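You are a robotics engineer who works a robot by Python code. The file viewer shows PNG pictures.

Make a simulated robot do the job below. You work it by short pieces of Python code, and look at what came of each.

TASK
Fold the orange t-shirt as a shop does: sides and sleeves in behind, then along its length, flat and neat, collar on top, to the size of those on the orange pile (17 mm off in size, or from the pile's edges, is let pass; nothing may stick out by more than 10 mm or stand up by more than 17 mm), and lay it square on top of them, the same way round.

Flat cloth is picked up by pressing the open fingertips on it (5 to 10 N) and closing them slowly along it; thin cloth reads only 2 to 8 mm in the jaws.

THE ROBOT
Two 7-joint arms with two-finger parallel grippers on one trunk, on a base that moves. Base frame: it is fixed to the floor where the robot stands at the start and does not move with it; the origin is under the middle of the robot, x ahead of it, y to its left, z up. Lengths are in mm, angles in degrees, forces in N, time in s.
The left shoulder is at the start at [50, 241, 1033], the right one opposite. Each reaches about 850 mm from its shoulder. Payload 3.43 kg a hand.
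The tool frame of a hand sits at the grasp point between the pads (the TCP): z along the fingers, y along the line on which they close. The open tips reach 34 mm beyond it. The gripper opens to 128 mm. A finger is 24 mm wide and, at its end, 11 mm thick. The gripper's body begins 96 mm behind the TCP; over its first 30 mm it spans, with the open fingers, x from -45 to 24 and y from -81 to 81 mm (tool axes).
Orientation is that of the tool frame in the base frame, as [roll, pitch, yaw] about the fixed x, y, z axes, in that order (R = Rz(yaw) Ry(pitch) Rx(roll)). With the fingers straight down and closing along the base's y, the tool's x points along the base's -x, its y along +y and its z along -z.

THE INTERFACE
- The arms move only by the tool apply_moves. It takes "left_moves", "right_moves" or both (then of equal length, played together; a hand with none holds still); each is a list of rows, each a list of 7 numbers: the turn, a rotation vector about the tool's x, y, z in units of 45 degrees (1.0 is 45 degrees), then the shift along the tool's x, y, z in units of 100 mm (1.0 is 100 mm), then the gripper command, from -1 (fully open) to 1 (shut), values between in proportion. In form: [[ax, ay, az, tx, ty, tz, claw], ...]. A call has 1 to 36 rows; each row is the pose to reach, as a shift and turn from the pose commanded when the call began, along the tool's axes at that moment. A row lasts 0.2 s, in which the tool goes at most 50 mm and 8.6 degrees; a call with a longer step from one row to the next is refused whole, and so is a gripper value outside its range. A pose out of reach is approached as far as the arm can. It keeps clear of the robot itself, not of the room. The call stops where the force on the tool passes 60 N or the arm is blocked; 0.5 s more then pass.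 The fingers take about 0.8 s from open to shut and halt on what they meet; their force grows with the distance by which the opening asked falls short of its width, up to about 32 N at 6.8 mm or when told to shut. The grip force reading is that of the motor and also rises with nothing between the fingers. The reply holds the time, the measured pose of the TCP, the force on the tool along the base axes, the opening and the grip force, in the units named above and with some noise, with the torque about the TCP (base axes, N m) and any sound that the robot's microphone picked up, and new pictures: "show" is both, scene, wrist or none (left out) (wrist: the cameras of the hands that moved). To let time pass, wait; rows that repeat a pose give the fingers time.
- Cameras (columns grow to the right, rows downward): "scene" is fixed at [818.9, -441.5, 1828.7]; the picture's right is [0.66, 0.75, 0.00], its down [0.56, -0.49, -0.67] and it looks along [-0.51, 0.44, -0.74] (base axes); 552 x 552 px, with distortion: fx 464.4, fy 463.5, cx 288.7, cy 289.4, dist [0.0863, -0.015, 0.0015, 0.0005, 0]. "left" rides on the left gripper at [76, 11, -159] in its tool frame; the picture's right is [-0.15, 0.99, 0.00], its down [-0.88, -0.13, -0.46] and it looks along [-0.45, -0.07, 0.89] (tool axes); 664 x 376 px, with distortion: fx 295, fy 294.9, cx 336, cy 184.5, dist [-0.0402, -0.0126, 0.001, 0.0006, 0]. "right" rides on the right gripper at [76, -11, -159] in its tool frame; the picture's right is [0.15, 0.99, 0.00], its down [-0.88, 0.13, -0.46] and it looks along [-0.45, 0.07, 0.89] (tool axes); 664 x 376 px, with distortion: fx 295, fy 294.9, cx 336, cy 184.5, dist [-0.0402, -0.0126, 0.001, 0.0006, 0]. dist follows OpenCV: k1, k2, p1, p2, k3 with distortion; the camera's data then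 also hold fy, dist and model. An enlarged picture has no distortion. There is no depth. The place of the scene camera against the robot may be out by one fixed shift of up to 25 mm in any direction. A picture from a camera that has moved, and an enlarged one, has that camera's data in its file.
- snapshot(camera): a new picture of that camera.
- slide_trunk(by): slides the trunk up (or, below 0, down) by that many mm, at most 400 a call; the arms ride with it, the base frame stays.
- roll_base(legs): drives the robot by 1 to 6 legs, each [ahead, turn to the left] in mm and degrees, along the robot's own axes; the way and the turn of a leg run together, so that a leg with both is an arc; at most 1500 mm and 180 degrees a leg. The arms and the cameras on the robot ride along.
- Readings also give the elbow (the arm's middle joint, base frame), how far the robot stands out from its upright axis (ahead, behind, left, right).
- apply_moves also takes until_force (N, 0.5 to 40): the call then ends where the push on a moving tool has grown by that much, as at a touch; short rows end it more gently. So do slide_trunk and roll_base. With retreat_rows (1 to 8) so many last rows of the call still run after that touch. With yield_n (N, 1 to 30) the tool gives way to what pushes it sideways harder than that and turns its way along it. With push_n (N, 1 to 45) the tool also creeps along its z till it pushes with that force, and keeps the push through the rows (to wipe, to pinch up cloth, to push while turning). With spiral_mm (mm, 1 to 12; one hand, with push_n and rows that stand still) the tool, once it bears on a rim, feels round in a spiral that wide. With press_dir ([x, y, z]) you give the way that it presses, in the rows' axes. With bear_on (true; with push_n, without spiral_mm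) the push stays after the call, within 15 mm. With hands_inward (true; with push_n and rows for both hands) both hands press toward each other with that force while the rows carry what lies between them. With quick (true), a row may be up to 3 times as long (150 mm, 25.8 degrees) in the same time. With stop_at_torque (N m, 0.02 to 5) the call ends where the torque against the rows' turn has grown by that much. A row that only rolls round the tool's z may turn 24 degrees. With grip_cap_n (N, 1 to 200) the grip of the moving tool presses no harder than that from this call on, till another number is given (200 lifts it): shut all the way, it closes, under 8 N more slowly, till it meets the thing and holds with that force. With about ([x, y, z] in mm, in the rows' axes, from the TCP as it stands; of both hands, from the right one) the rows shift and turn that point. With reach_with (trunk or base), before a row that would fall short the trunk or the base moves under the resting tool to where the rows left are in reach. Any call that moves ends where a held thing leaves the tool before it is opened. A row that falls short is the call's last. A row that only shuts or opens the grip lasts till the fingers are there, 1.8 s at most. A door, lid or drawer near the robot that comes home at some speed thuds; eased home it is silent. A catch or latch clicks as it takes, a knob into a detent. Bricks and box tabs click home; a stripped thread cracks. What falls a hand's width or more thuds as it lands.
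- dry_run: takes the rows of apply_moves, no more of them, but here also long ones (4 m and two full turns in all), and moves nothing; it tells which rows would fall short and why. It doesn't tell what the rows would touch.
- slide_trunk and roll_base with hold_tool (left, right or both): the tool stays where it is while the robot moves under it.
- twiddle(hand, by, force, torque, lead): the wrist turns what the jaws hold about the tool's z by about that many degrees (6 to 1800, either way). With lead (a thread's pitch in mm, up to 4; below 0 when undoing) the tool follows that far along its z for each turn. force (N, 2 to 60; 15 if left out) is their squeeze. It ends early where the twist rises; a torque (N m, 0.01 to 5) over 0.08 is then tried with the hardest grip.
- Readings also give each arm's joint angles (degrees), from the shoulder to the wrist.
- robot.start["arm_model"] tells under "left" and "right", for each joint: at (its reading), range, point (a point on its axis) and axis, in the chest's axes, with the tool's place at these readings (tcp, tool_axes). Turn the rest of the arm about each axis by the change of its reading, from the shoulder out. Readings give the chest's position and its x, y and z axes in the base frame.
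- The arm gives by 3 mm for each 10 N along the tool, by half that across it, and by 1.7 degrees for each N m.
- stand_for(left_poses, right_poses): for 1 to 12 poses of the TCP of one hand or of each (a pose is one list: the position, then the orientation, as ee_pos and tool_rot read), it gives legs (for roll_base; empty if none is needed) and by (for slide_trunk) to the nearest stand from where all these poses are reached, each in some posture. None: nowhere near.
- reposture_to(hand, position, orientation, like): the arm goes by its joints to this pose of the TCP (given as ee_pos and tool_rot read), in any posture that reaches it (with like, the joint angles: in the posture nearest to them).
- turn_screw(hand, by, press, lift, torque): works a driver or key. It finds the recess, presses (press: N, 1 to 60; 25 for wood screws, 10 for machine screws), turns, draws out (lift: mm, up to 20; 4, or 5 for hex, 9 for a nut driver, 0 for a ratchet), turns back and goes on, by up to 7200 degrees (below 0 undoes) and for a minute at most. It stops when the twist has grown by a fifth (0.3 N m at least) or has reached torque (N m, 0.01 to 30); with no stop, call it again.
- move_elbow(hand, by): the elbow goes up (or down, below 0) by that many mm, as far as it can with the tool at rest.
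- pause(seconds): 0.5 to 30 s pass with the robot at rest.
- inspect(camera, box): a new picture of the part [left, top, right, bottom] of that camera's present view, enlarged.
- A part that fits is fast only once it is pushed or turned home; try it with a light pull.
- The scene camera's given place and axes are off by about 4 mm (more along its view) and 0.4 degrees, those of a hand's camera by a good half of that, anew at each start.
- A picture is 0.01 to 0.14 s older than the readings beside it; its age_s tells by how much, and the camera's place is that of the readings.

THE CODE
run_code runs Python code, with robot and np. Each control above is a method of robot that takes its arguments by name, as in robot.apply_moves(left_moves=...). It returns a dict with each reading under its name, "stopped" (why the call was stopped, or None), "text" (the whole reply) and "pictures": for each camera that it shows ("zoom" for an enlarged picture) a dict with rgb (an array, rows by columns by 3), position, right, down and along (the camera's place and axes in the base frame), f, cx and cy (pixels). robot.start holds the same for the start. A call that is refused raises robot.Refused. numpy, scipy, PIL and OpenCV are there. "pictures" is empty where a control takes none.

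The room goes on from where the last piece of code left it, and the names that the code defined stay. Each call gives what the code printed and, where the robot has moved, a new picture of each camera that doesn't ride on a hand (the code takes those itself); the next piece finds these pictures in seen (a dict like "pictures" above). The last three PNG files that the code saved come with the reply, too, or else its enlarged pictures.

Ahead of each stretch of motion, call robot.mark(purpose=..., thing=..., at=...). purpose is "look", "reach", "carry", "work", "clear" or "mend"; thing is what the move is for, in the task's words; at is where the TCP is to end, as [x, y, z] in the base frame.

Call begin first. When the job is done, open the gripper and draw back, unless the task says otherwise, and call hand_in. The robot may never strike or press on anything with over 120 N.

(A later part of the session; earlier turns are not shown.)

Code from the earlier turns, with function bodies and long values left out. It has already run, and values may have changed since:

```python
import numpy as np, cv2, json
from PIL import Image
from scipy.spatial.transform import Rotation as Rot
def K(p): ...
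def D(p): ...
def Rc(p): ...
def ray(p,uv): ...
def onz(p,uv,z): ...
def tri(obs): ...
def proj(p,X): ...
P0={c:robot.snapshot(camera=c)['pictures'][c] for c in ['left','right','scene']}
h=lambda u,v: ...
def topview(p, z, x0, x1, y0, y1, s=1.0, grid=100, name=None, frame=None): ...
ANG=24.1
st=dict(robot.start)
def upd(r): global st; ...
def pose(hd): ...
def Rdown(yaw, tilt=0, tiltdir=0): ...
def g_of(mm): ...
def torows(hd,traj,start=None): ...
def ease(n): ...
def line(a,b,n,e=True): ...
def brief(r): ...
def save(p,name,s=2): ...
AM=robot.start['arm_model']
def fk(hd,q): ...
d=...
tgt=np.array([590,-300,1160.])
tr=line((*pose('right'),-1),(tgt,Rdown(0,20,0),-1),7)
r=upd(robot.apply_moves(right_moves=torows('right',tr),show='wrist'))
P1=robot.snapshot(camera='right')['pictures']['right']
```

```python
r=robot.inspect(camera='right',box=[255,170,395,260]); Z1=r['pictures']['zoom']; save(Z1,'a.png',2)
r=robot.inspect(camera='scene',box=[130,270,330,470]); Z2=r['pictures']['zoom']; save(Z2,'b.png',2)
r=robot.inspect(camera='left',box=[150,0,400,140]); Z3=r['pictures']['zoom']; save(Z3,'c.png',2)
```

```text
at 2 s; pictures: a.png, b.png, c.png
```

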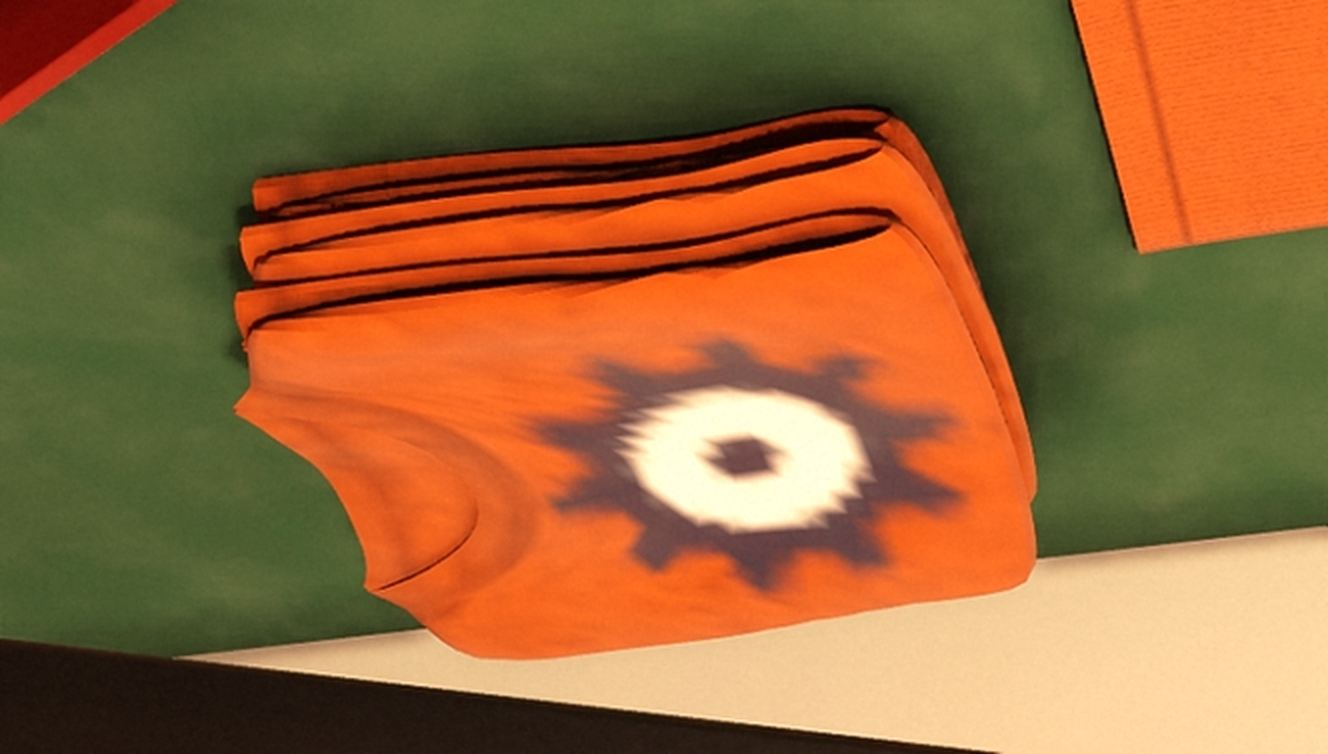

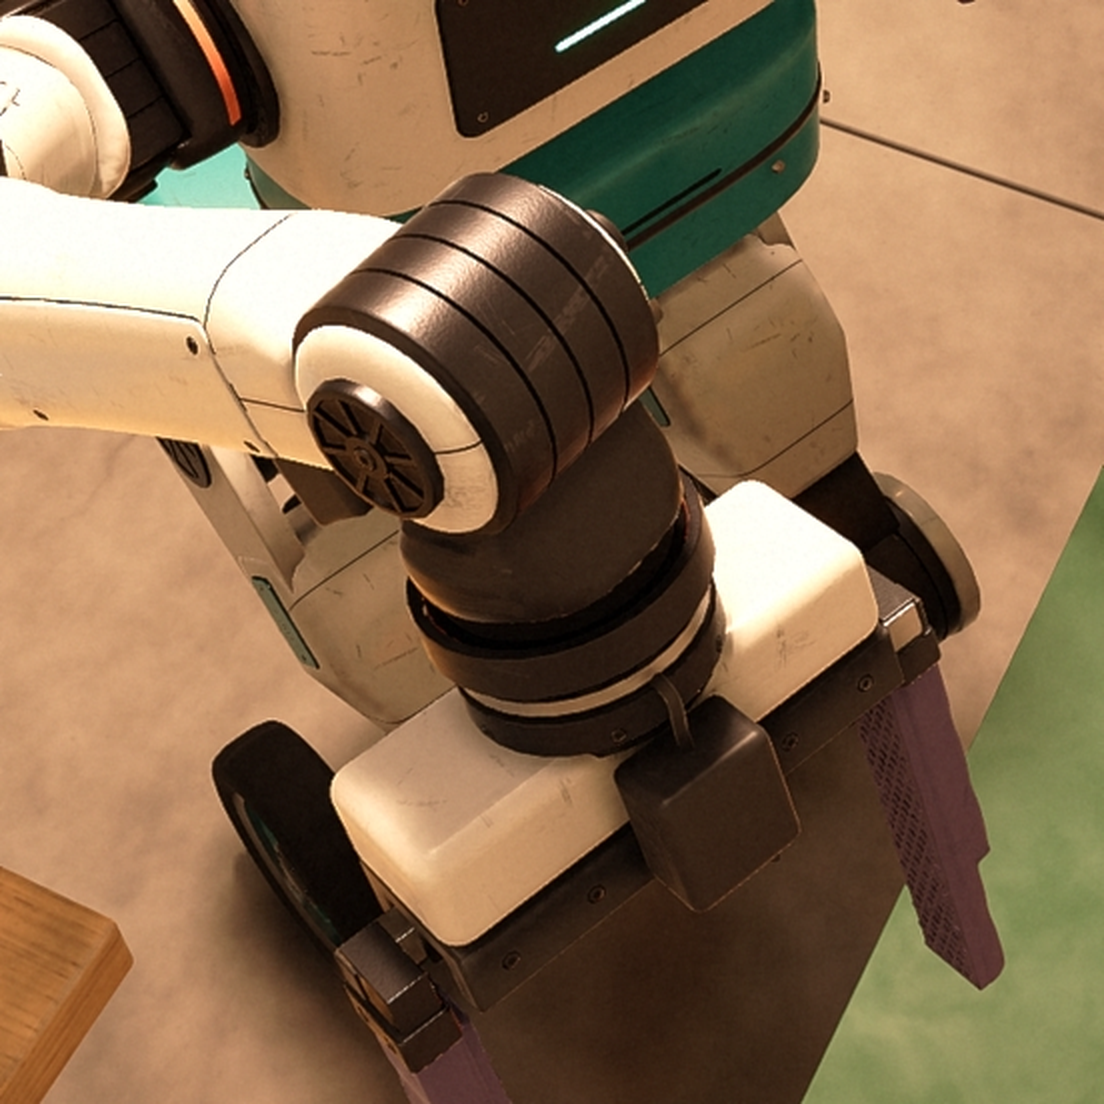

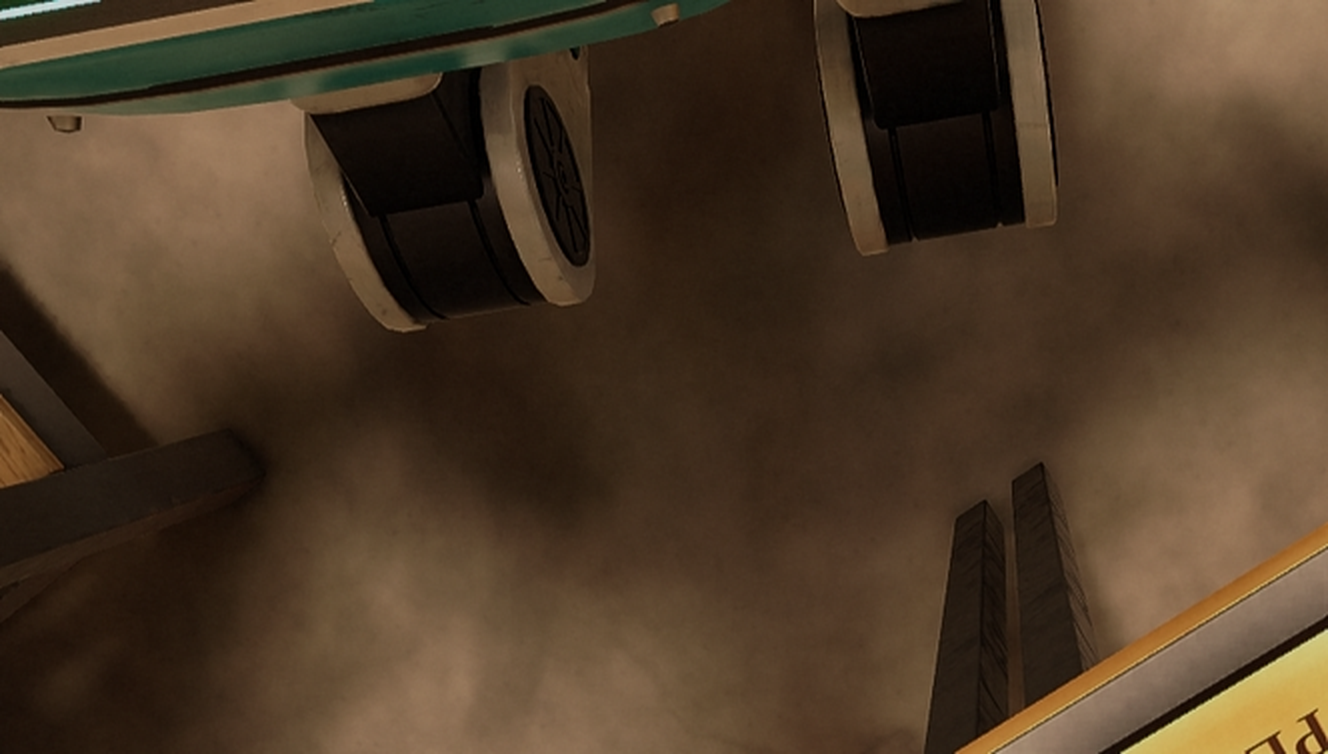

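```python
ca,sa=np.cos(np.radians(ANG)),np.sin(np.radians(ANG))
def T(p): p=np.asarray(p,float); return np.round(np.array([ca*p[0]+sa*p[1],-sa*p[0]+ca*p[1],p[2]]),1)
def B(p): p=np.asarray(p,float); return np.array([ca*p[0]-sa*p[1],sa*p[0]+ca*p[1],p[2]])
print('legs',[T(onz(Z3,h(*x),0)) for x in [(985,500),(955,515),(1042,462),(1012,478),(265,470),(232,430)]])
print('legs R',[T(onz(P0['right'],h(*x),0)) for x in [(818,143),(846,133),(354,290)]])
print('knee R',tri([(Z3,h(400,330)),(P0['scene'],h(452,888))]))
print('knee L',tri([(Z3,h(1050,222)),(P0['scene'],h(612,765))]))
print('wheel',onz(P0['scene'],h(400,897),10),onz(P0['scene'],h(345,808),200))
print('chest',tri([(P0['left'],h(147,45)),(P0['scene'],h(482,543))]),tri([(Z3,h(665,15)),(Z2,h(828,97))]))
print('pile bottom',T(onz(Z1,h(253,180),799)),T(onz(Z1,h(885,108),799)))
for z in (845,855,865):
    print(z,[T(onz(Z1,h(*x),z))[:2] for x in [(250,330),(895,228),(1030,580),(470,657),(236,410),(368,592),(745,457)]])
topview(Z1,852,700,1050,-870,-520,3,grid=50,name='a.png',frame=((0,0),ANG));
print('shirt',[T(onz(P1,h(*x),799))[:2] for x in [(698,155),(763,401),(1024,79),(1010,37),(1236,163),(1199,263),(1046,410),(1047,243)]])
print('shirt scene',[T(onz(P0['scene'],h(*x),799))[:2] for x in [(720,903),(688,902),(668,811),(862,801),(957,839),(880,936)]])
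```

```text
legs [array([408.7, -54.9,   0. ]), array([405.4, -82.1,   0. ]), array([ 4.085e+02, -1.000e-01,  0.000e+00]), array([406. , -27.2,   0. ]), array([  75.5, -533.1,    0. ]), array([  39.2, -533.2,    0. ])]
legs R [array([401.1, -81.5,   0. ]), array([397.1, -26.8,   0. ]), array([  424.2, -1089.2,     0. ])]
knee R (array([ 201.50680478, -173.23277486,  378.52698815]), [np.float64(1.6609689128445269), np.float64(1.6609689128445717)])
knee L (array([199.47254241, 181.85831639, 357.52805415]), [np.float64(1.3855436828976293), np.float64(1.385543682897639)])
wheel [  -7.29982881 -191.97700693   10.        ] [-136.877171   -200.09917227  200.        ]
chest (array([ 158.54708274,  -22.58394681, 1041.14537897]), [np.float64(5.392409087675536), np.float64(5.3924090876754365)]) (array([154.70681406,  95.79071493, 896.12613138]), [np.float64(8.909108331344006), np.float64(8.909108331343877)])
pile bottom [ 773.6 -794.   799. ] [ 785.7 -601.9  799. ]
845 [array([ 788.6, -792.1]), array([ 785.6, -598.3]), array([ 962.4, -596.9]), array([ 971.4, -793.3]), array([ 823.7, -812.8]), array([ 926.2, -812.3]), array([ 878.9, -668.1])]
855 [array([ 777.4, -784.8]), array([ 774.5, -595.5]), array([ 947.2, -594.1]), array([ 956., -786.]), array([ 811.7, -805.1]), array([ 911.8, -804.6]), array([ 865.6, -663.6])]
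865 [array([ 766.2, -777.5]), array([ 763.3, -592.6]), array([ 932.1, -591.3]), array([ 940.6, -778.7]), array([ 799.6, -797.3]), array([ 897.5, -796.8]), array([ 852.3, -659.2])]
shirt [array([ 527.9, -542.7]), array([ 863.9, -544.1]), array([ 527.2, -280.3]), array([ 492.2, -293.6]), array([640.9, -89.2]), array([751.6, -89.3]), array([ 958.1, -203.2]), array([ 693.8, -241.3])]
shirt scene [array([ 528.3, -272.5]), array([ 495.4, -286.8]), array([ 435.3, -191.9]), array([642.9, -78.7]), array([753., -80.]), array([ 696.6, -232. ])]
at 2 s; pictures: a.png
```

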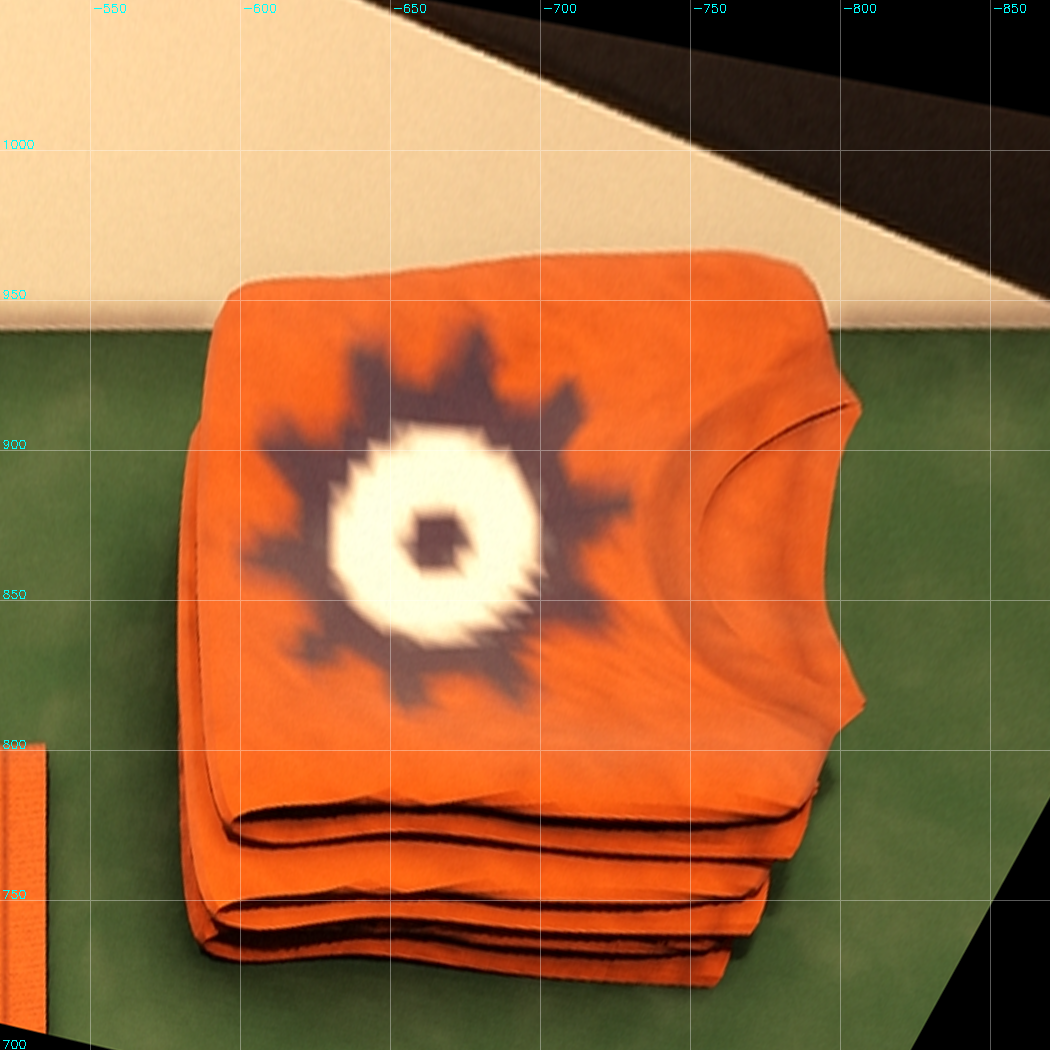

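```python
import shutil, os
print(shutil.which('gcc'), shutil.which('cc'), os.cpu_count())
S=P0['scene']
def ony(p,uv,y):
    o,d=ray(p,uv); return np.round(o+d*(y-o[1])/d[1])
def onx(p,uv,x):
    o,d=ray(p,uv); return np.round(o+d*(x-o[0])/d[0])
r=robot.inspect(camera='scene',box=[120,190,320,390]); Z4=r['pictures']['zoom']; save(Z4,'a.png',2)
im=Image.fromarray(S['rgb']).crop((120,230,340,470)).resize((1100,1200),Image.LANCZOS); im.save('b.png')
print('laser',T(onz(S,h(235,550),0)),T(onz(S,h(520,290),0)))
print('hip',ony(S,h(322,690),-190))
print('teal bottom',onx(S,h(520,635),150),onx(S,h(555,600),130))
print('lid',tri([(P1,h(112,436)),(P0['right'],h(28,669))]),tri([(P1,h(303,140)),(P0['right'],h(28,669))]))
for z in (797,860,880,900): print(z,[T(onz(P1,h(*x),z))[:2] for x in [(520,58),(664,210),(658,250),(495,92),(283,333)]])
for z in (1000,1050,1100): print(z,[T(onz(P1,h(*x),z))[:2] for x in [(303,140),(112,436)]])
```

```text
None None 2
laser [-1011.    469.3     0. ] [-916.8 1967.4    0. ]
hip [ -63. -190.  657.]
teal bottom [150.  34. 807.] [130. 115. 803.]
lid (array([ 6773.16412801, -6385.26008054, -2369.91975839]), [np.float64(14.089306374750423), np.float64(14.089306374749937)]) (array([ 607.77418596, -476.74704134, 1033.27906714]), [np.float64(0.7408780897626035), np.float64(0.7408780897627306)])
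797 [array([ 413.7, -658.5]), array([ 573.9, -587.4]), array([ 615.8, -606.1]), array([ 432.4, -690.6]), array([  617.4, -1082.5])]
860 [array([ 398.6, -634.4]), array([ 538. , -572.5]), array([ 574.5, -588.8]), array([ 414.9, -662.4]), array([  575.9, -1003.5])]
880 [array([ 393.8, -626.8]), array([ 526.6, -567.8]), array([ 561.4, -583.4]), array([ 409.3, -653.5]), array([ 562.7, -978.4])]
900 [array([ 388.9, -619.1]), array([ 515.2, -563.1]), array([ 548.2, -577.9]), array([ 403.7, -644.5]), array([ 549.5, -953.4])]
1000 [array([ 369.3, -710.9]), array([  550.3, -1103.7])]
1050 [array([ 356.5, -668.9]), array([ 505.6, -992.4])]
1100 [array([ 343.7, -626.9]), array([ 460.8, -881. ])]
at 2 s; pictures: a.png, b.png
```

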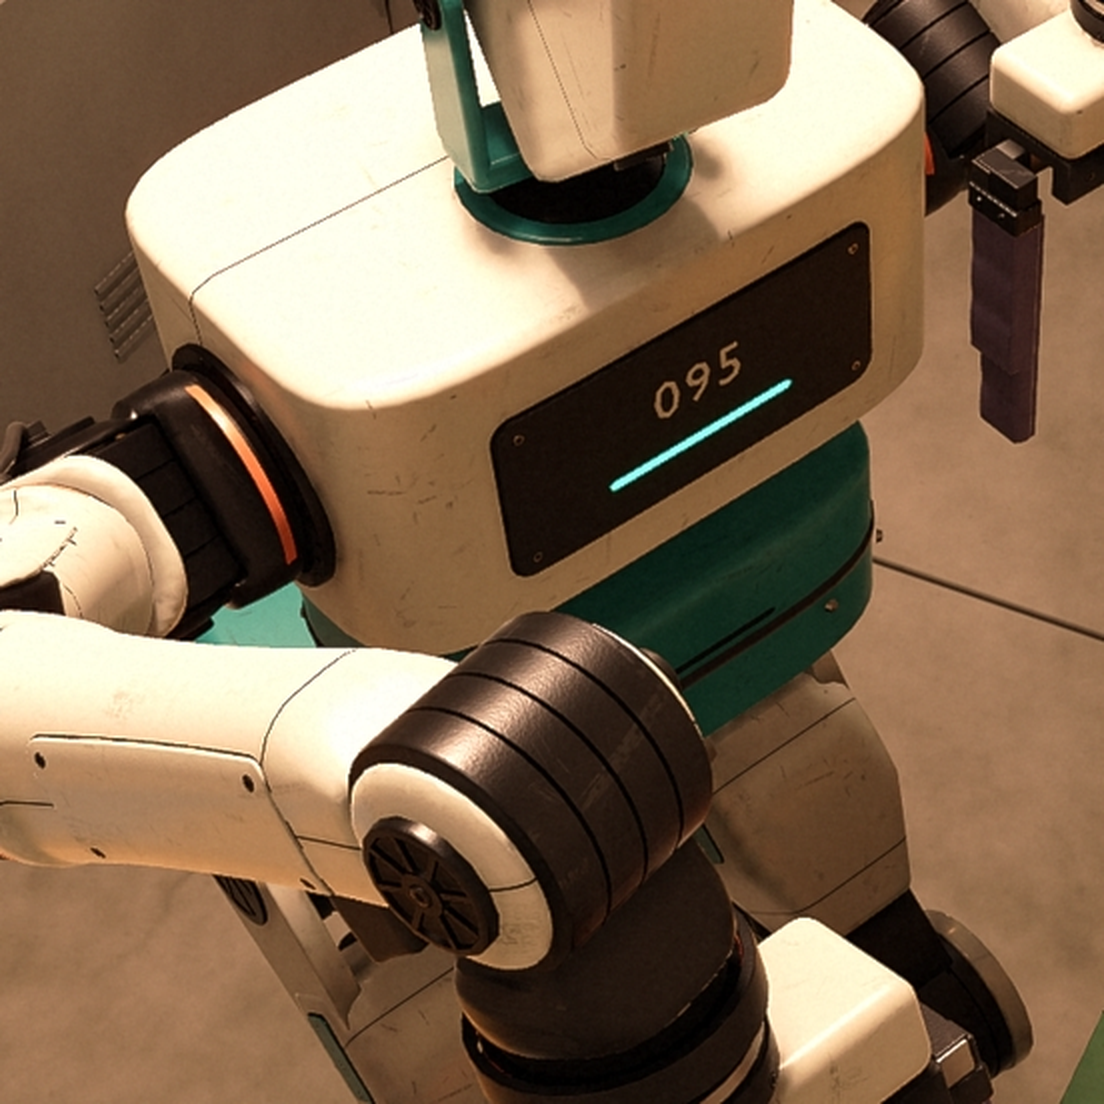

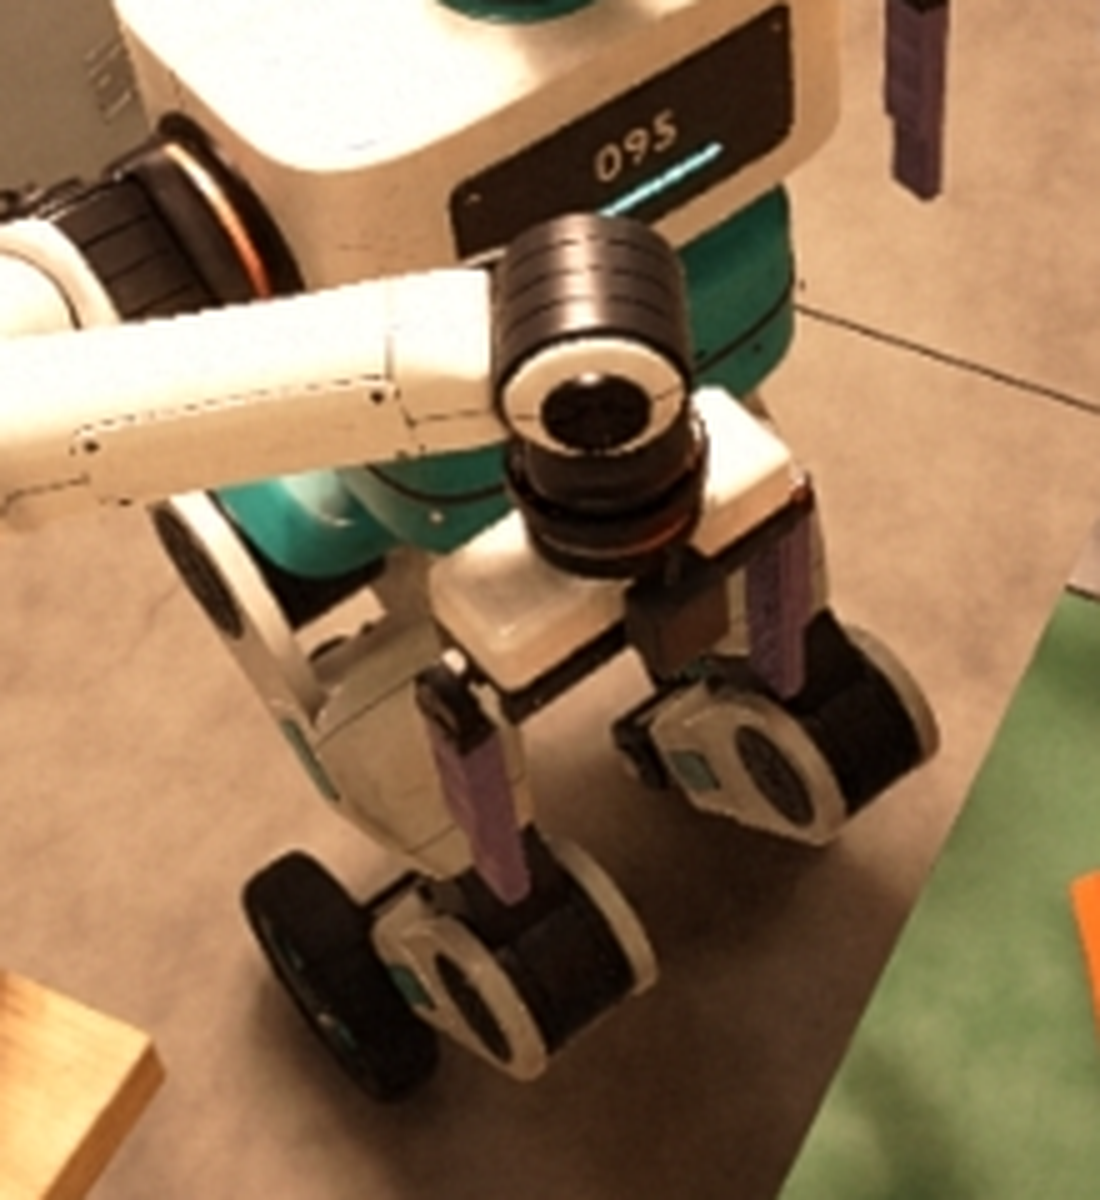

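```python
from scipy.optimize import least_squares
def simlegs(legs,p=(0,0,-ANG)):
    u,v,th=p;out=[]
    for d,t in legs:
        for i in range(40):
            th+=t/80;u+=d/40*np.cos(np.radians(th));v+=d/40*np.sin(np.radians(th));th+=t/80;out.append((u,v,th))
    return np.array(out)
def rrect(x0,x1,hy,r):
    pts=[]
    for cx,cy,a in[(x1-r,hy-r,0),(x0+r,hy-r,90),(x0+r,-hy+r,180),(x1-r,-hy+r,270)]:
        pts+=[(cx+r*np.cos(np.radians(a+k)),cy+r*np.sin(np.radians(a+k))) for k in range(0,91,15)]
    pts=np.array(pts);q=np.roll(pts,-1,0)
    return np.concatenate([pts+(q-pts)*t for t in np.linspace(0,1,12)])
parts={'knee':rrect(0,205,185,5),'wheel':rrect(-130,130,240,5),'waist':rrect(-100,160,150,50),'hip':rrect(-280,10,200,40)}
obs={'green':(367,2000,-2000,2000),'gleg':(403,432,-84,2),'wtop':(-2000,124,-2000,-466),'wleg':(-2000,80,-2000,-525)}
def clear(path):
    for pn,on in[('knee','gleg'),('knee','wleg'),('wheel','wleg'),('waist','green'),('waist','wtop'),('hip','wtop')]:
        m=1e9
        for u,v,th in path:
            c,s=np.cos(np.radians(th)),np.sin(np.radians(th));P=parts[pn]@np.array([[c,s],[-s,c]])+[u,v];o=obs[on]
            du=np.maximum(np.maximum(o[0]-P[:,0],P[:,0]-o[1]),0);dv=np.maximum(np.maximum(o[2]-P[:,1],P[:,1]-o[3]),0)
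            m=min(m,np.hypot(du,dv).min())
        print(pn,on,round(m),end='; ')
    print(path[-1].round(1))
for legs in ([[0,-46],[205,0],[150,70.1]],[[0,-41],[235,0],[110,65.1]],[[0,-38],[260,0],[75,62.1]],[[0,-44],[225,0],[100,68.1],[25,0]]):
    clear(simlegs(legs))
```

```text
knee gleg 15; knee wleg 21; wheel wleg 5; waist green 22; waist wtop 23; hip wtop 0; [ 185.1 -273.6   -0. ]
knee gleg 12; knee wleg 22; wheel wleg 9; waist green 20; waist wtop 25; hip wtop 0; [ 186.8 -269.2   -0. ]
knee gleg 14; knee wleg 19; wheel wleg 10; waist green 20; waist wtop 23; hip wtop 0; [ 182.8 -266.6   -0. ]
knee gleg 11; knee wleg 21; wheel wleg 10; waist green 20; waist wtop 27; hip wtop 4; [ 187.  -261.5    0. ]
at 2 s; pictures: none, as the robot has not moved
```

```python
im=np.array(Image.fromarray(S['rgb']).resize((552*5,552*5),Image.LANCZOS))
def drawc(c,r,col):
    a=np.linspace(0,2*np.pi,80);X=np.stack([c[0]+r*np.cos(a),np.full_like(a,c[1]),c[2]+r*np.sin(a)],-1)-B([0,-9,0])
    u,v=proj(S,X);cv2.polylines(im,[np.int32(np.stack([u*5+2,v*5+2],-1))],True,col,1)
drawc((0,-250,110),110,(0,255,0));drawc((0,-200,110),110,(0,255,255));drawc((135,-185,365),70,(255,0,255))
Image.fromarray(im[1500:2350,700:1650]).save('a.png')
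def ik(hd,p,R,chest,head,q0=None,tries=1):
    # p,R in base frame; chest xyz base; head deg
    Rz=Rot.from_euler('z',head,degrees=True);pc=Rz.inv().apply(np.array(p)-chest);Rm=(Rz.inv()*R).as_matrix()
    lo,hi=np.array(AM[hd]['range']).T
    q0=np.array(AM[hd]['at'] if q0 is None else q0,float)
    def f(q):
        a,b,_=fk(hd,q);return np.r_[a-pc,300*Rot.from_matrix(b@Rm.T).as_rotvec(),0.01*(q-q0)]
    s=least_squares(f,np.clip(q0,lo+3,hi-3),bounds=(lo+2,hi-2))
    a,b,pts=fk(hd,s.x)
    return s.x,np.linalg.norm(s.fun[:6]),[Rz.apply(x)+chest for x in pts]
def RT(yaw,tilt=0,tdir=0): return Rdown(yaw+ANG,tilt,tdir+ANG)
ch=B([187,-260,1093])
for hd,p,R in [('left',(790,-130,831),RT(90)),('right',(790,-528,831),RT(-90)),('left',(810,-130,1190),RT(90,45)),('right',(810,-528,1190),RT(-90,45)),('left',(470,-130,830),RT(90,45)),('right',(470,-528,830),RT(-90,45)),('left',(790,-230,831),RT(90))]:
    q0=np.array(AM[hd]['at']);q0[6]=-60
    q,e,pts=ik(hd,B(p),R,ch,ANG,q0);print(hd,p,q.round(),round(e,1),T(pts[3]))
```

```text
left (790, -130, 831) [ 102.   10. -125.   53.  -59.   73.  -56.] 0.0 [ 540.7   17.8 1146.9]
right (790, -528, 831) [ 102.   27. -124.   57.  -65.   74.  -67.] 0.0 [ 516.6 -626.8 1143.4]
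left (810, -130, 1190) [ 141.   22. -119.   79.  -79.   65.  -37.] 0.0 [ 430.6   78.6 1315.6]
right (810, -528, 1190) [ 140.   41. -116.   82.  -83.   68.  -50.] 0.0 [ 403.7 -690.1 1274.7]
left (470, -130, 830) [  89.   -1. -126.  142. -138.  113.   61.] 64.5 [ 546.6  -37.9 1076.3]
right (470, -528, 830) [ 102.  118. -145.  142. -162.   27.  -37.] 112.0 [ 108.9 -780.6 1048.5]
left (790, -230, 831) [  98.   -6. -124.   36.  -56.   77.  -54.] 0.0 [ 541.8  -70.  1123.7]
at 2 s; pictures: a.png
```

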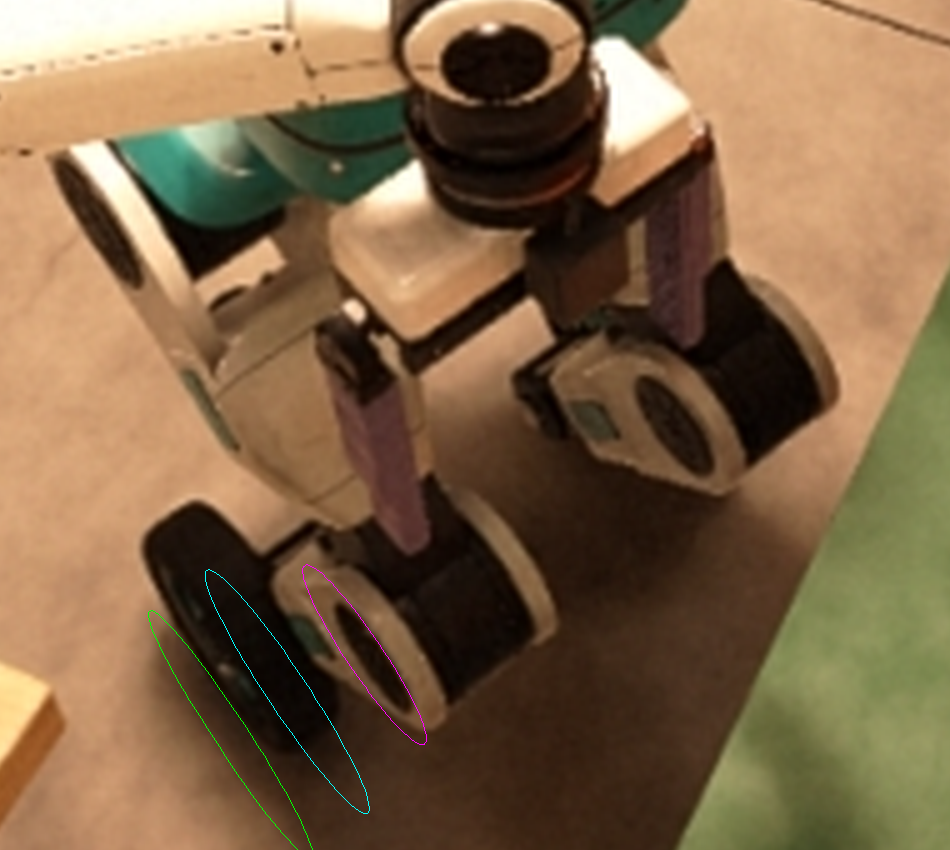

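```python
for cz in (1093,1150,1200):
  ch=B([187,-262,cz]);print(cz)
  for hd,p,R in [('left',(790,-130,831),RT(90)),('right',(790,-528,831),RT(-90)),('left',(790,-230,831),RT(90))]+[(hd,(u,v,828),RT(y,t)) for u,t in[(490,15),(490,30),(520,30)] for hd,v,y in[('left',-130,90),('right',-528,-90)]]:
    q0=np.array([90,30,-100,100,-60,60,-40.])
    q,e,pts=ik(hd,B(p),R,ch,ANG,q0);print(' ',hd,p,q.round(),round(e,1),T(pts[3]))
```

```text
1093
  left (790, -130, 831) [  97.   13. -112.   53.  -72.   78.  -53.] 0.0 [ 541.9   30.8 1121.9]
  right (790, -528, 831) [  98.   29. -112.   57.  -74.   78.  -65.] 0.0 [ 515.6 -637.3 1122.8]
  left (790, -230, 831) [  94.   -4. -111.   37.  -70.   81.  -52.] 0.0 [ 544.7  -61.  1107.6]
  left (490, -130, 828) [  92.   38. -102.  142. -111.   86.   15.] 10.4 [ 492.2  156.2 1099.5]
  right (490, -528, 828) [ 131.   68. -144.  142. -105.   65.  -17.] 31.9 [ 345.8 -785.1 1164.6]
  left (490, -130, 828) [  64.   30.  -85.  142. -138.  113.   12.] 44.7 [487.5 116.5 971. ]
  right (490, -528, 828) [ 125.   73. -145.  142. -124.   60.  -15.] 75.7 [ 328.3 -796.9 1136.5]
  left (520, -130, 828) [  55.   34.  -75.  142. -143.  113.    0.] 25.4 [459.  136.9 943.6]
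  right (520, -528, 828) [ 125.   69. -145.  142. -127.   60.   -9.] 51.4 [ 344.2 -789.4 1147.9]
1150
  left (790, -130, 831) [  91.   12. -113.   50.  -74.   73.  -54.] 0.0 [ 544.5   23.4 1148.1]
  right (790, -528, 831) [  92.   28. -114.   55.  -75.   73.  -65.] 0.0 [ 520.3 -630.5 1151.5]
  left (790, -230, 831) [  88.   -6. -113.   32.  -72.   76.  -54.] 0.0 [ 542.9  -71.1 1131. ]
  left (490, -130, 828) [  84.   39. -110.  141. -126.   84.   18.] 0.0 [ 489.2  157.8 1118.5]
  right (490, -528, 828) [ 115.   66. -145.  142. -124.   60.   -7.] 18.2 [ 366.  -782.4 1193.1]
  left (490, -130, 828) [  42.   35.  -83.  142. -162.  109.   -0.] 24.3 [416.9 142.6 956.6]
  right (490, -528, 828) [ 104.   70. -145.  142. -154.   58.    3.] 53.0 [ 351.9 -791.5 1160.7]
  left (520, -130, 828) [  70.   39. -104.  142. -149.   96.   16.] 5.9 [ 473.6  157.7 1057.2]
  right (520, -528, 828) [ 107.   68. -145.  142. -151.   59.    5.] 30.3 [ 365.1 -785.2 1171.9]
1200
  left (790, -130, 831) [  86.    9. -114.   45.  -75.   69.  -56.] 0.0 [ 544.3   10.9 1167.9]
  right (790, -528, 831) [  86.   25. -114.   50.  -75.   68.  -67.] 0.0 [ 524.  -619.  1173.5]
  left (790, -230, 831) [  81.  -10. -113.   23.  -73.   74.  -58.] 0.0 [ 534.2  -93.  1145.7]
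  left (490, -130, 828) [  75.   38. -112.  136. -136.   82.   16.] 0.0 [ 481.4  157.  1128.3]
  right (490, -528, 828) [  75.   73. -113.  141. -139.   68.  -10.] 0.0 [ 339.6 -794.1 1163.7]
  left (490, -130, 828) [  66.   36. -116.  141. -161.   94.   24.] 0.0 [ 472.4  147.9 1087.7]
  right (490, -528, 828) [ -21.   58.  -18.  142. -162.   72.  -37.] 22.2 [ 193.2 -763.6 1036.4]
  left (520, -130, 828) [  69.   38. -114.  137. -158.   89.   20.] 0.0 [ 473.1  154.3 1099.5]
  right (520, -528, 828) [   1.   69.  -42.  142. -162.   72.  -22.] 3.3 [ 254.4 -786.7 1074.3]
at 2 s; pictures: none, as the robot has not moved
```

```python
robot.mark(purpose='reach',thing='orange t-shirt',at=B([790,-528,831]).round().tolist())
tgt=np.array([430,-250,1040.])
tr=line((*pose('right'),-1),(tgt,Rdown(-45),g_of(90)),8)
r=upd(robot.apply_moves(right_moves=torows('right',tr)));brief(r)
r=upd(robot.slide_trunk(by=150));print(r['text'])
r=robot.inspect(camera='scene',box=[120,240,340,460]); save(r['pictures']['zoom'],'a.png',2)
P2=robot.snapshot(camera='right')['pictures']['right'];save(P2,'b.png')
```

```text
stopped None t 4.1
left [271.2, 140.2, 1101.3] [179.9, -0.1, -180.0] F [-0.6, -0.1, 0.5] open 128.0 0.1 elb [174.0, 413.0, 1259.0] [152.2, 37.2, -99.9, 108.1, -34.3, 102.0, -107.4]
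right [430.7, -249.7, 1040.5] [179.9, 0.0, 135.1] F [0.6, -0.4, -1.7] open 90.0 0.1 elb [204.0, -439.0, 1215.0] [142.1, 42.8, -117.9, 92.1, -53.6, 99.4, -92.0]
clock: 6.5
left_ee_pos: [271.6, 140.1, 1250.7]
left_tool_rot: [179.9, -0.1, -180.0]
left_contact_force: [0.5, -0.6, -0.1]
left_ft_torque: [0.13, 0.02, 0.1]
left_opening: 128.0
left_grasp_force: 0.0
left_joint angles: [152.1, 37.3, -100.0, 108.3, -34.3, 101.9, -107.4]
left_elbow: [174.0, 413.0, 1410.0]
right_ee_pos: [430.7, -249.9, 1189.3]
right_tool_rot: [179.9, 0.0, 135.0]
right_contact_force: [-0.4, 1.2, 2.3]
right_ft_torque: [-0.14, -0.15, 0.09]
right_opening: 90.0
right_grasp_force: 0.0
right_joint angles: [142.3, 42.9, -118.4, 92.5, -53.5, 98.9, -92.0]
right_elbow: [204.0, -439.0, 1366.0]
trunk travel left (down, up): [-354.0, 47.0]
robot x, y, heading: [0.4, -0.1, 0.0]
stands out: [490.0, 280.0, 480.0, 510.0]
chest position: [0.2, -0.0, 1182.7]
chest axes: [[1.0, 0.0, -0.0002], [0.0, 1.0, 0.0], [0.0002, 0.0, 1.0]]
at 7 s; pictures: scene, a.png, b.png
```

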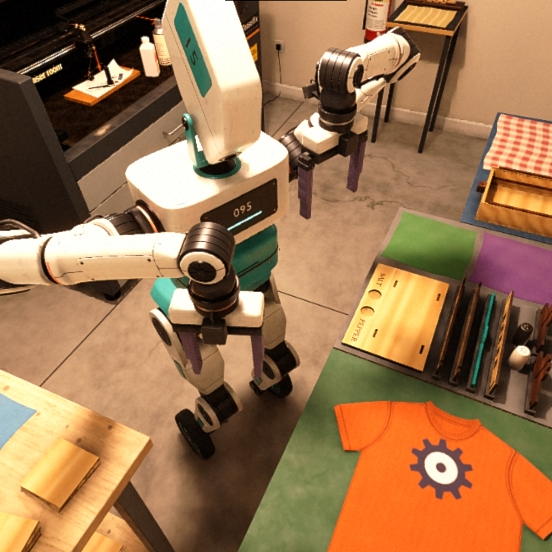

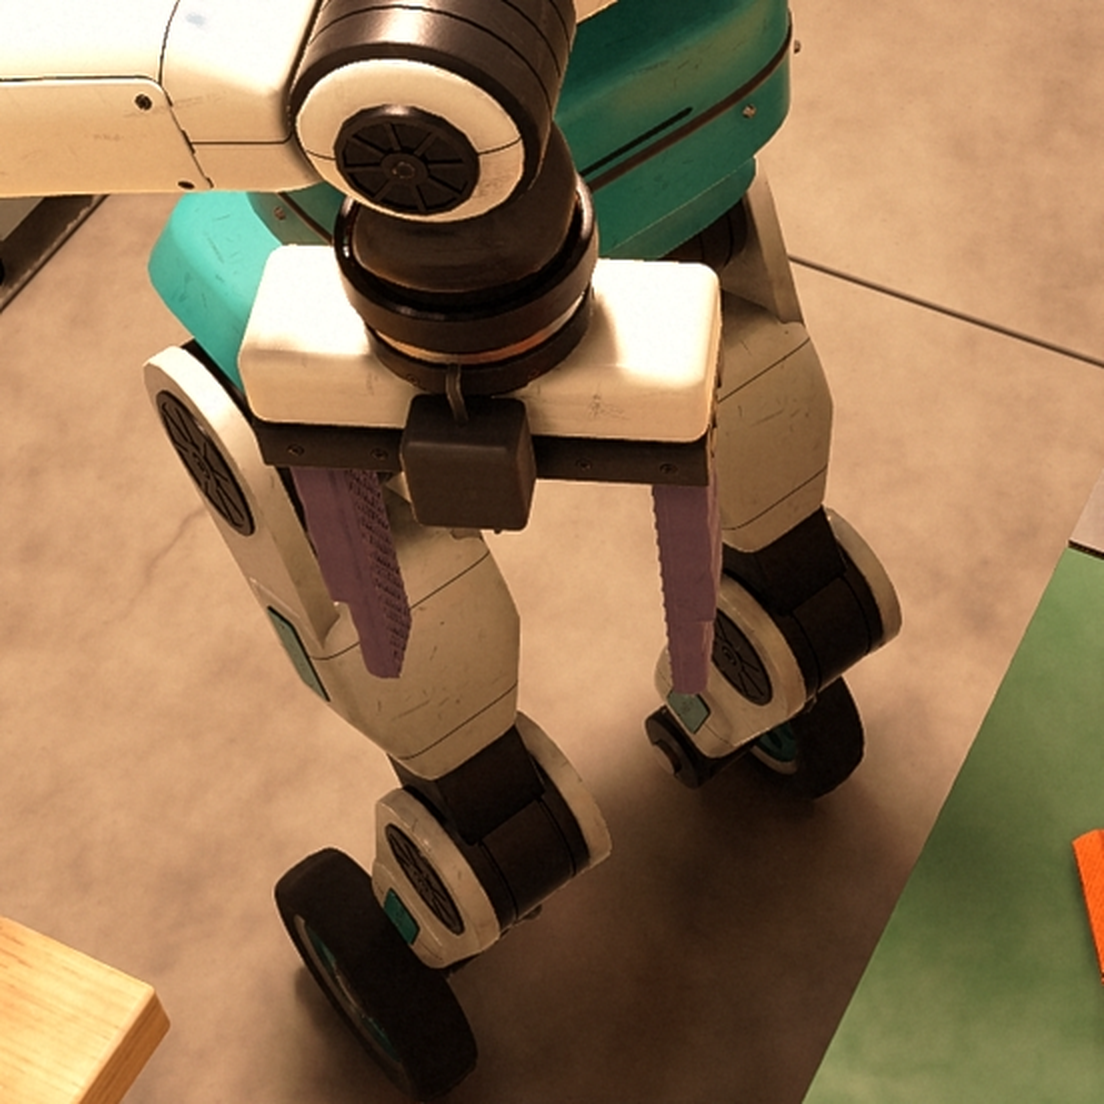

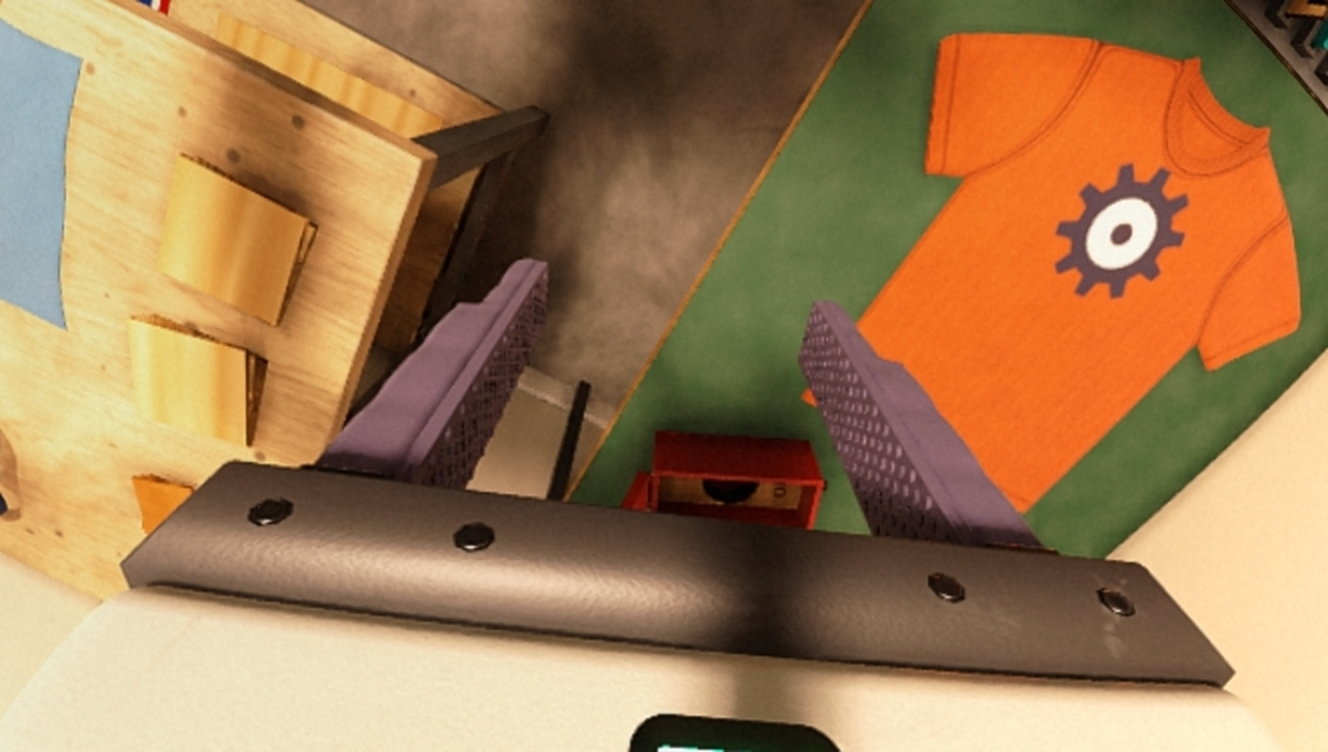

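```python
Z5=r['pictures']['zoom']
Z5c=dict(Z5);Z5c['position']=np.array(Z5['position'])+B([-1,-9,0])
for y in(-175,-190,-205): print(y,'hip',ony(Z5c,h(203,465),y),'top',ony(Z5c,h(160,355),y),'knee',ony(Z5c,h(425,878),y),'wheel',ony(Z5c,h(350,990),y-30),'cover',ony(Z5c,h(150,265),y))
for y in (60,75): print('knee L inner',ony(Z5c,h(742,652),y))
print('wood corner',[T(x) for x in [tri([(P2,h(436,155)),(P0['left'],h(38,358))])[0],tri([(P2,h(436,155)),(Z5c,h(153,987))])[0]]])
print('wleg',T(onz(P2,h(548,115),0)),T(onz(P2,h(535,104),0)))
print('box',[ (T(a),b) for a,b in [tri([(P2,h(655,432)),(P1,h(520,58))]),tri([(P2,h(810,441)),(P1,h(664,210))]),tri([(P2,h(823,481)),(P1,h(658,250))])]])
print('gear',tri([(P2,h(1120,233)),(P1,h(1047,243))]),tri([(P2,h(1200,58)),(P1,h(1236,163))]),tri([(P2,h(1027,511)),(P1,h(763,401))]))
print([T(onz(P2,h(*x),799))[:2] for x in [(1120,233),(1200,58),(1270,128),(941,36),(926,173),(965,177),(803,402),(1027,511),(1198,346),(1207,371),(1299,326)]])
topview(P2,799,350,1050,-700,0,1.5,grid=50,name='a.png',frame=((0,0),ANG));
```

```text
-175 hip [ -96. -175.  665.] top [-107. -175.  761.] knee [  80. -175.  384.] wheel [ -72. -205.    5.] cover [ -71. -175.  871.]
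-190 hip [ -46. -190.  728.] top [ -56. -190.  819.] knee [ 120. -190.  463.] wheel [ -18. -220.  117.] cover [ -22. -190.  923.]
-205 hip [   4. -205.  792.] top [  -6. -205.  878.] knee [ 161. -205.  542.] wheel [  37. -235.  229.] cover [  26. -205.  976.]
knee L inner [132.  60. 480.]
knee L inner [111.  75. 440.]
wood corner [array([ 121.9, -477.7,  864.5]), array([ 121.7, -473.9,  882.2])]
wleg [  65.  -538.1    0. ] [  31.9 -531.5    0. ]
box [(array([ 411.8, -655.9,  803.8]), [np.float64(0.26945328521446427), np.float64(0.2694532852143378)]), (array([ 576.7, -589. ,  789.7]), [np.float64(1.2010211765930274), np.float64(1.2010211765929313)]), (array([ 569.8, -586.7,  868. ]), [np.float64(0.48090765350899173), np.float64(0.48090765350857223)])]
gear (array([732.4373589 ,  63.55507556, 798.81710652]), [np.float64(0.4684466896184801), np.float64(0.46844668961862657)]) (array([621.11384426, 177.90124444, 801.88518559]), [np.float64(0.6351740369571381), np.float64(0.6351740369571363)]) (array([1035.4561693 , -136.33508612,  776.44808285]), [np.float64(0.4978031641261783), np.float64(0.49780316412604375)])
[array([ 695. , -241.1]), array([642.4, -89.8]), array([751. , -89.8]), array([ 433.2, -201.4]), array([ 493.6, -294.8]), array([ 527.1, -279.4]), array([ 533.9, -546.9]), array([ 863.7, -538.7]), array([ 868.5, -280.6]), array([ 904. , -295.2]), array([ 958.3, -201.4])]
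at 7 s; pictures: a.png
```

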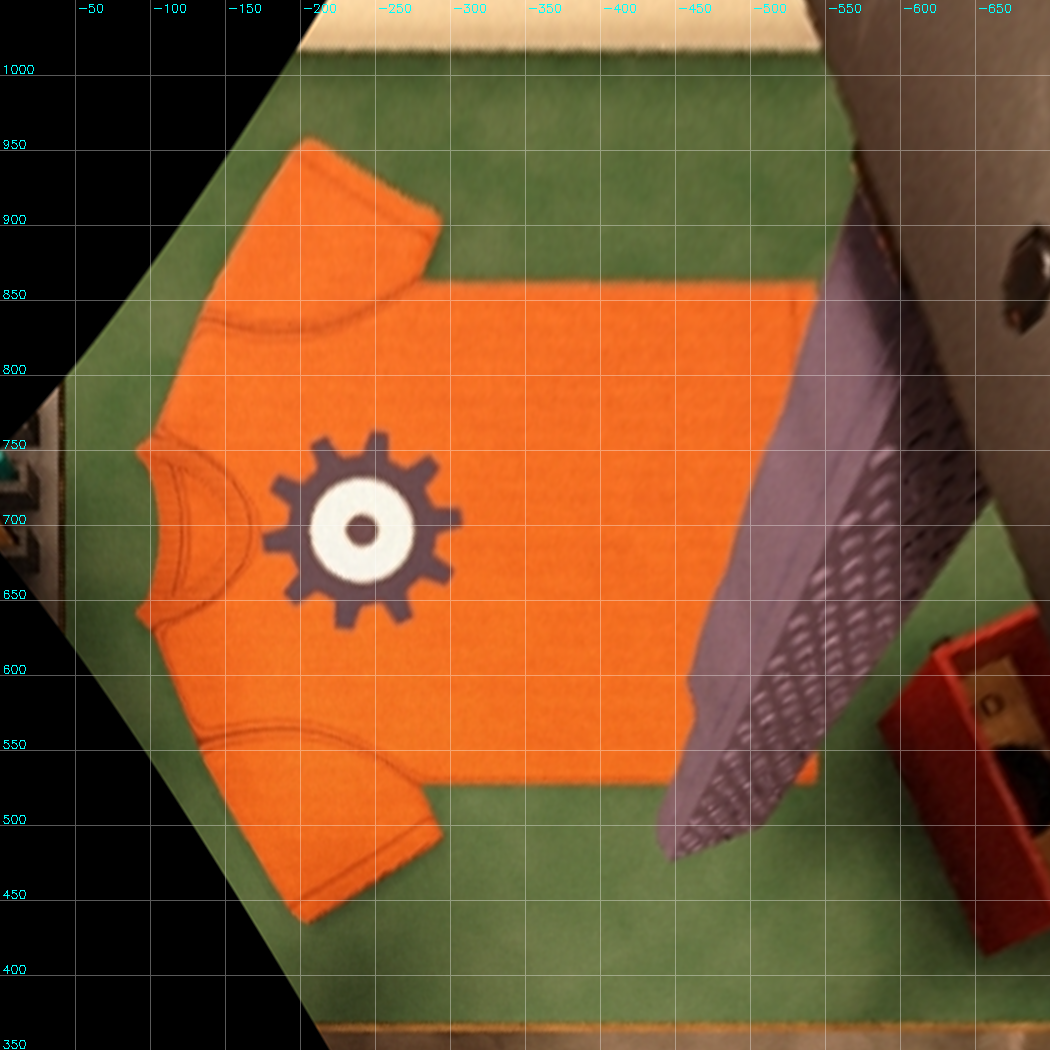

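```python
parts={'knee':rrect(0,190,190,5),'wheel':rrect(-130,100,228,5),'waist':rrect(-100,105,150,50),'hip':rrect(-130,50,196,20)}
obs['wtop']=(-2000,124,-2000,-470)
for legs in ([[0,-38],[235,0],[105,62.1]],[[0,-36],[245,0],[85,60.1],[10,0]],[[0,-34],[262,0],[70,58.1]]):
    clear(simlegs(legs))
```

```text
knee gleg 12; knee wleg 39; wheel wleg 38; waist green 66; waist wtop 62; hip wtop 15; [ 195.6 -259.2   -0. ]
knee gleg 11; knee wleg 41; wheel wleg 44; waist green 60; waist wtop 67; hip wtop 21; [ 202.4 -253.    -0. ]
knee gleg 6; knee wleg 39; wheel wleg 42; waist green 57; waist wtop 66; hip wtop 19; [ 197.1 -255.     0. ]
at 7 s; pictures: none, as the robot has not moved
```

```python
legs=[[0,-42],[207,0],[100,66.1],[32,0]]
clear(simlegs(legs))
r=upd(robot.roll_base(legs=legs));print(r['text'])
x,y,hh=st['robot x, y, heading'];print(T([x,y,0]),hh-ANG)
print({k:v for k,v in r['pictures']['scene'].items() if k!='rgb'})
```

```text
knee gleg 18; knee wleg 47; wheel wleg 51; waist green 67; waist wtop 74; hip wtop 33; [ 195.1 -240.8    0. ]
clock: 14.8
left_ee_pos: [445.8, 78.4, 1251.2]
left_tool_rot: [179.9, -0.1, -157.5]
left_contact_force: [-0.1, 0.9, 2.7]
left_ft_torque: [-0.11, 0.0, 0.05]
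left_opening: 128.0
left_grasp_force: 0.1
left_joint angles: [152.0, 37.3, -99.8, 108.2, -34.4, 102.0, -107.3]
left_elbow: [252.0, 294.0, 1410.0]
right_ee_pos: [742.5, -220.6, 1190.1]
right_tool_rot: [179.7, 0.0, 157.6]
right_contact_force: [0.4, 1.5, 0.0]
right_ft_torque: [-0.22, 0.12, 0.06]
right_opening: 90.0
right_grasp_force: 0.0
right_joint angles: [142.2, 43.0, -118.1, 92.4, -53.6, 99.0, -92.1]
right_elbow: [605.0, -483.0, 1366.0]
trunk travel left (down, up): [-354.0, 47.0]
robot x, y, heading: [250.5, -154.7, 22.3]
stands out: [490.0, 280.0, 480.0, 510.0]
chest position: [248.8, -154.9, 1182.9]
chest axes: [[0.9237, 0.3832, 0.0], [-0.3832, 0.9237, 0.0], [0.0, 0.0, 1.0]]
stops so far: 1
stopped in leg 4: the robot was blocked (the scanner: something stands in the base's way); the commanded pose is now the measured one
[ 165.5 -243.5    0. ] -1.8000000000000007
{'position': array([ 818.9, -441.5, 1828.7]), 'right': array([0.6571, 0.7538, 0.    ]), 'down': array([ 0.5596, -0.4878, -0.67  ]), 'along': array([-0.505 ,  0.4403, -0.7424]), 'f': 464.4, 'cx': 288.7, 'cy': 289.4, 'fy': 463.5, 'dist': array([ 0.0863, -0.015 ,  0.0015,  0.0005,  0.    ]), 'model': 'radial', 'age_s': 0.036}
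at 15 s; pictures: scene
```

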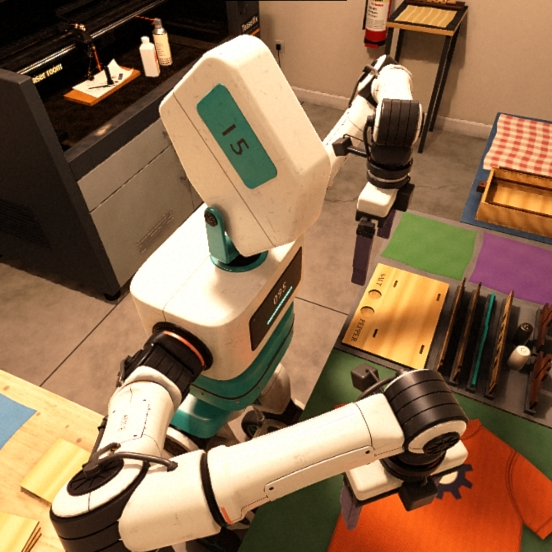

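```python
TF=((0,0),ANG)
def snap(c): return robot.snapshot(camera=c)['pictures'][c]
def zoom(c,box): return robot.inspect(camera=c,box=[int(b) for b in box])['pictures']['zoom']
P3=snap('right');save(P3,'a.png');P3l=snap('left');save(P3l,'b.png')
topview(P3,799,350,1100,-900,0,1.2,grid=50,name='c.png',frame=TF);
```

```text
at 15 s; pictures: a.png, b.png, c.png
```

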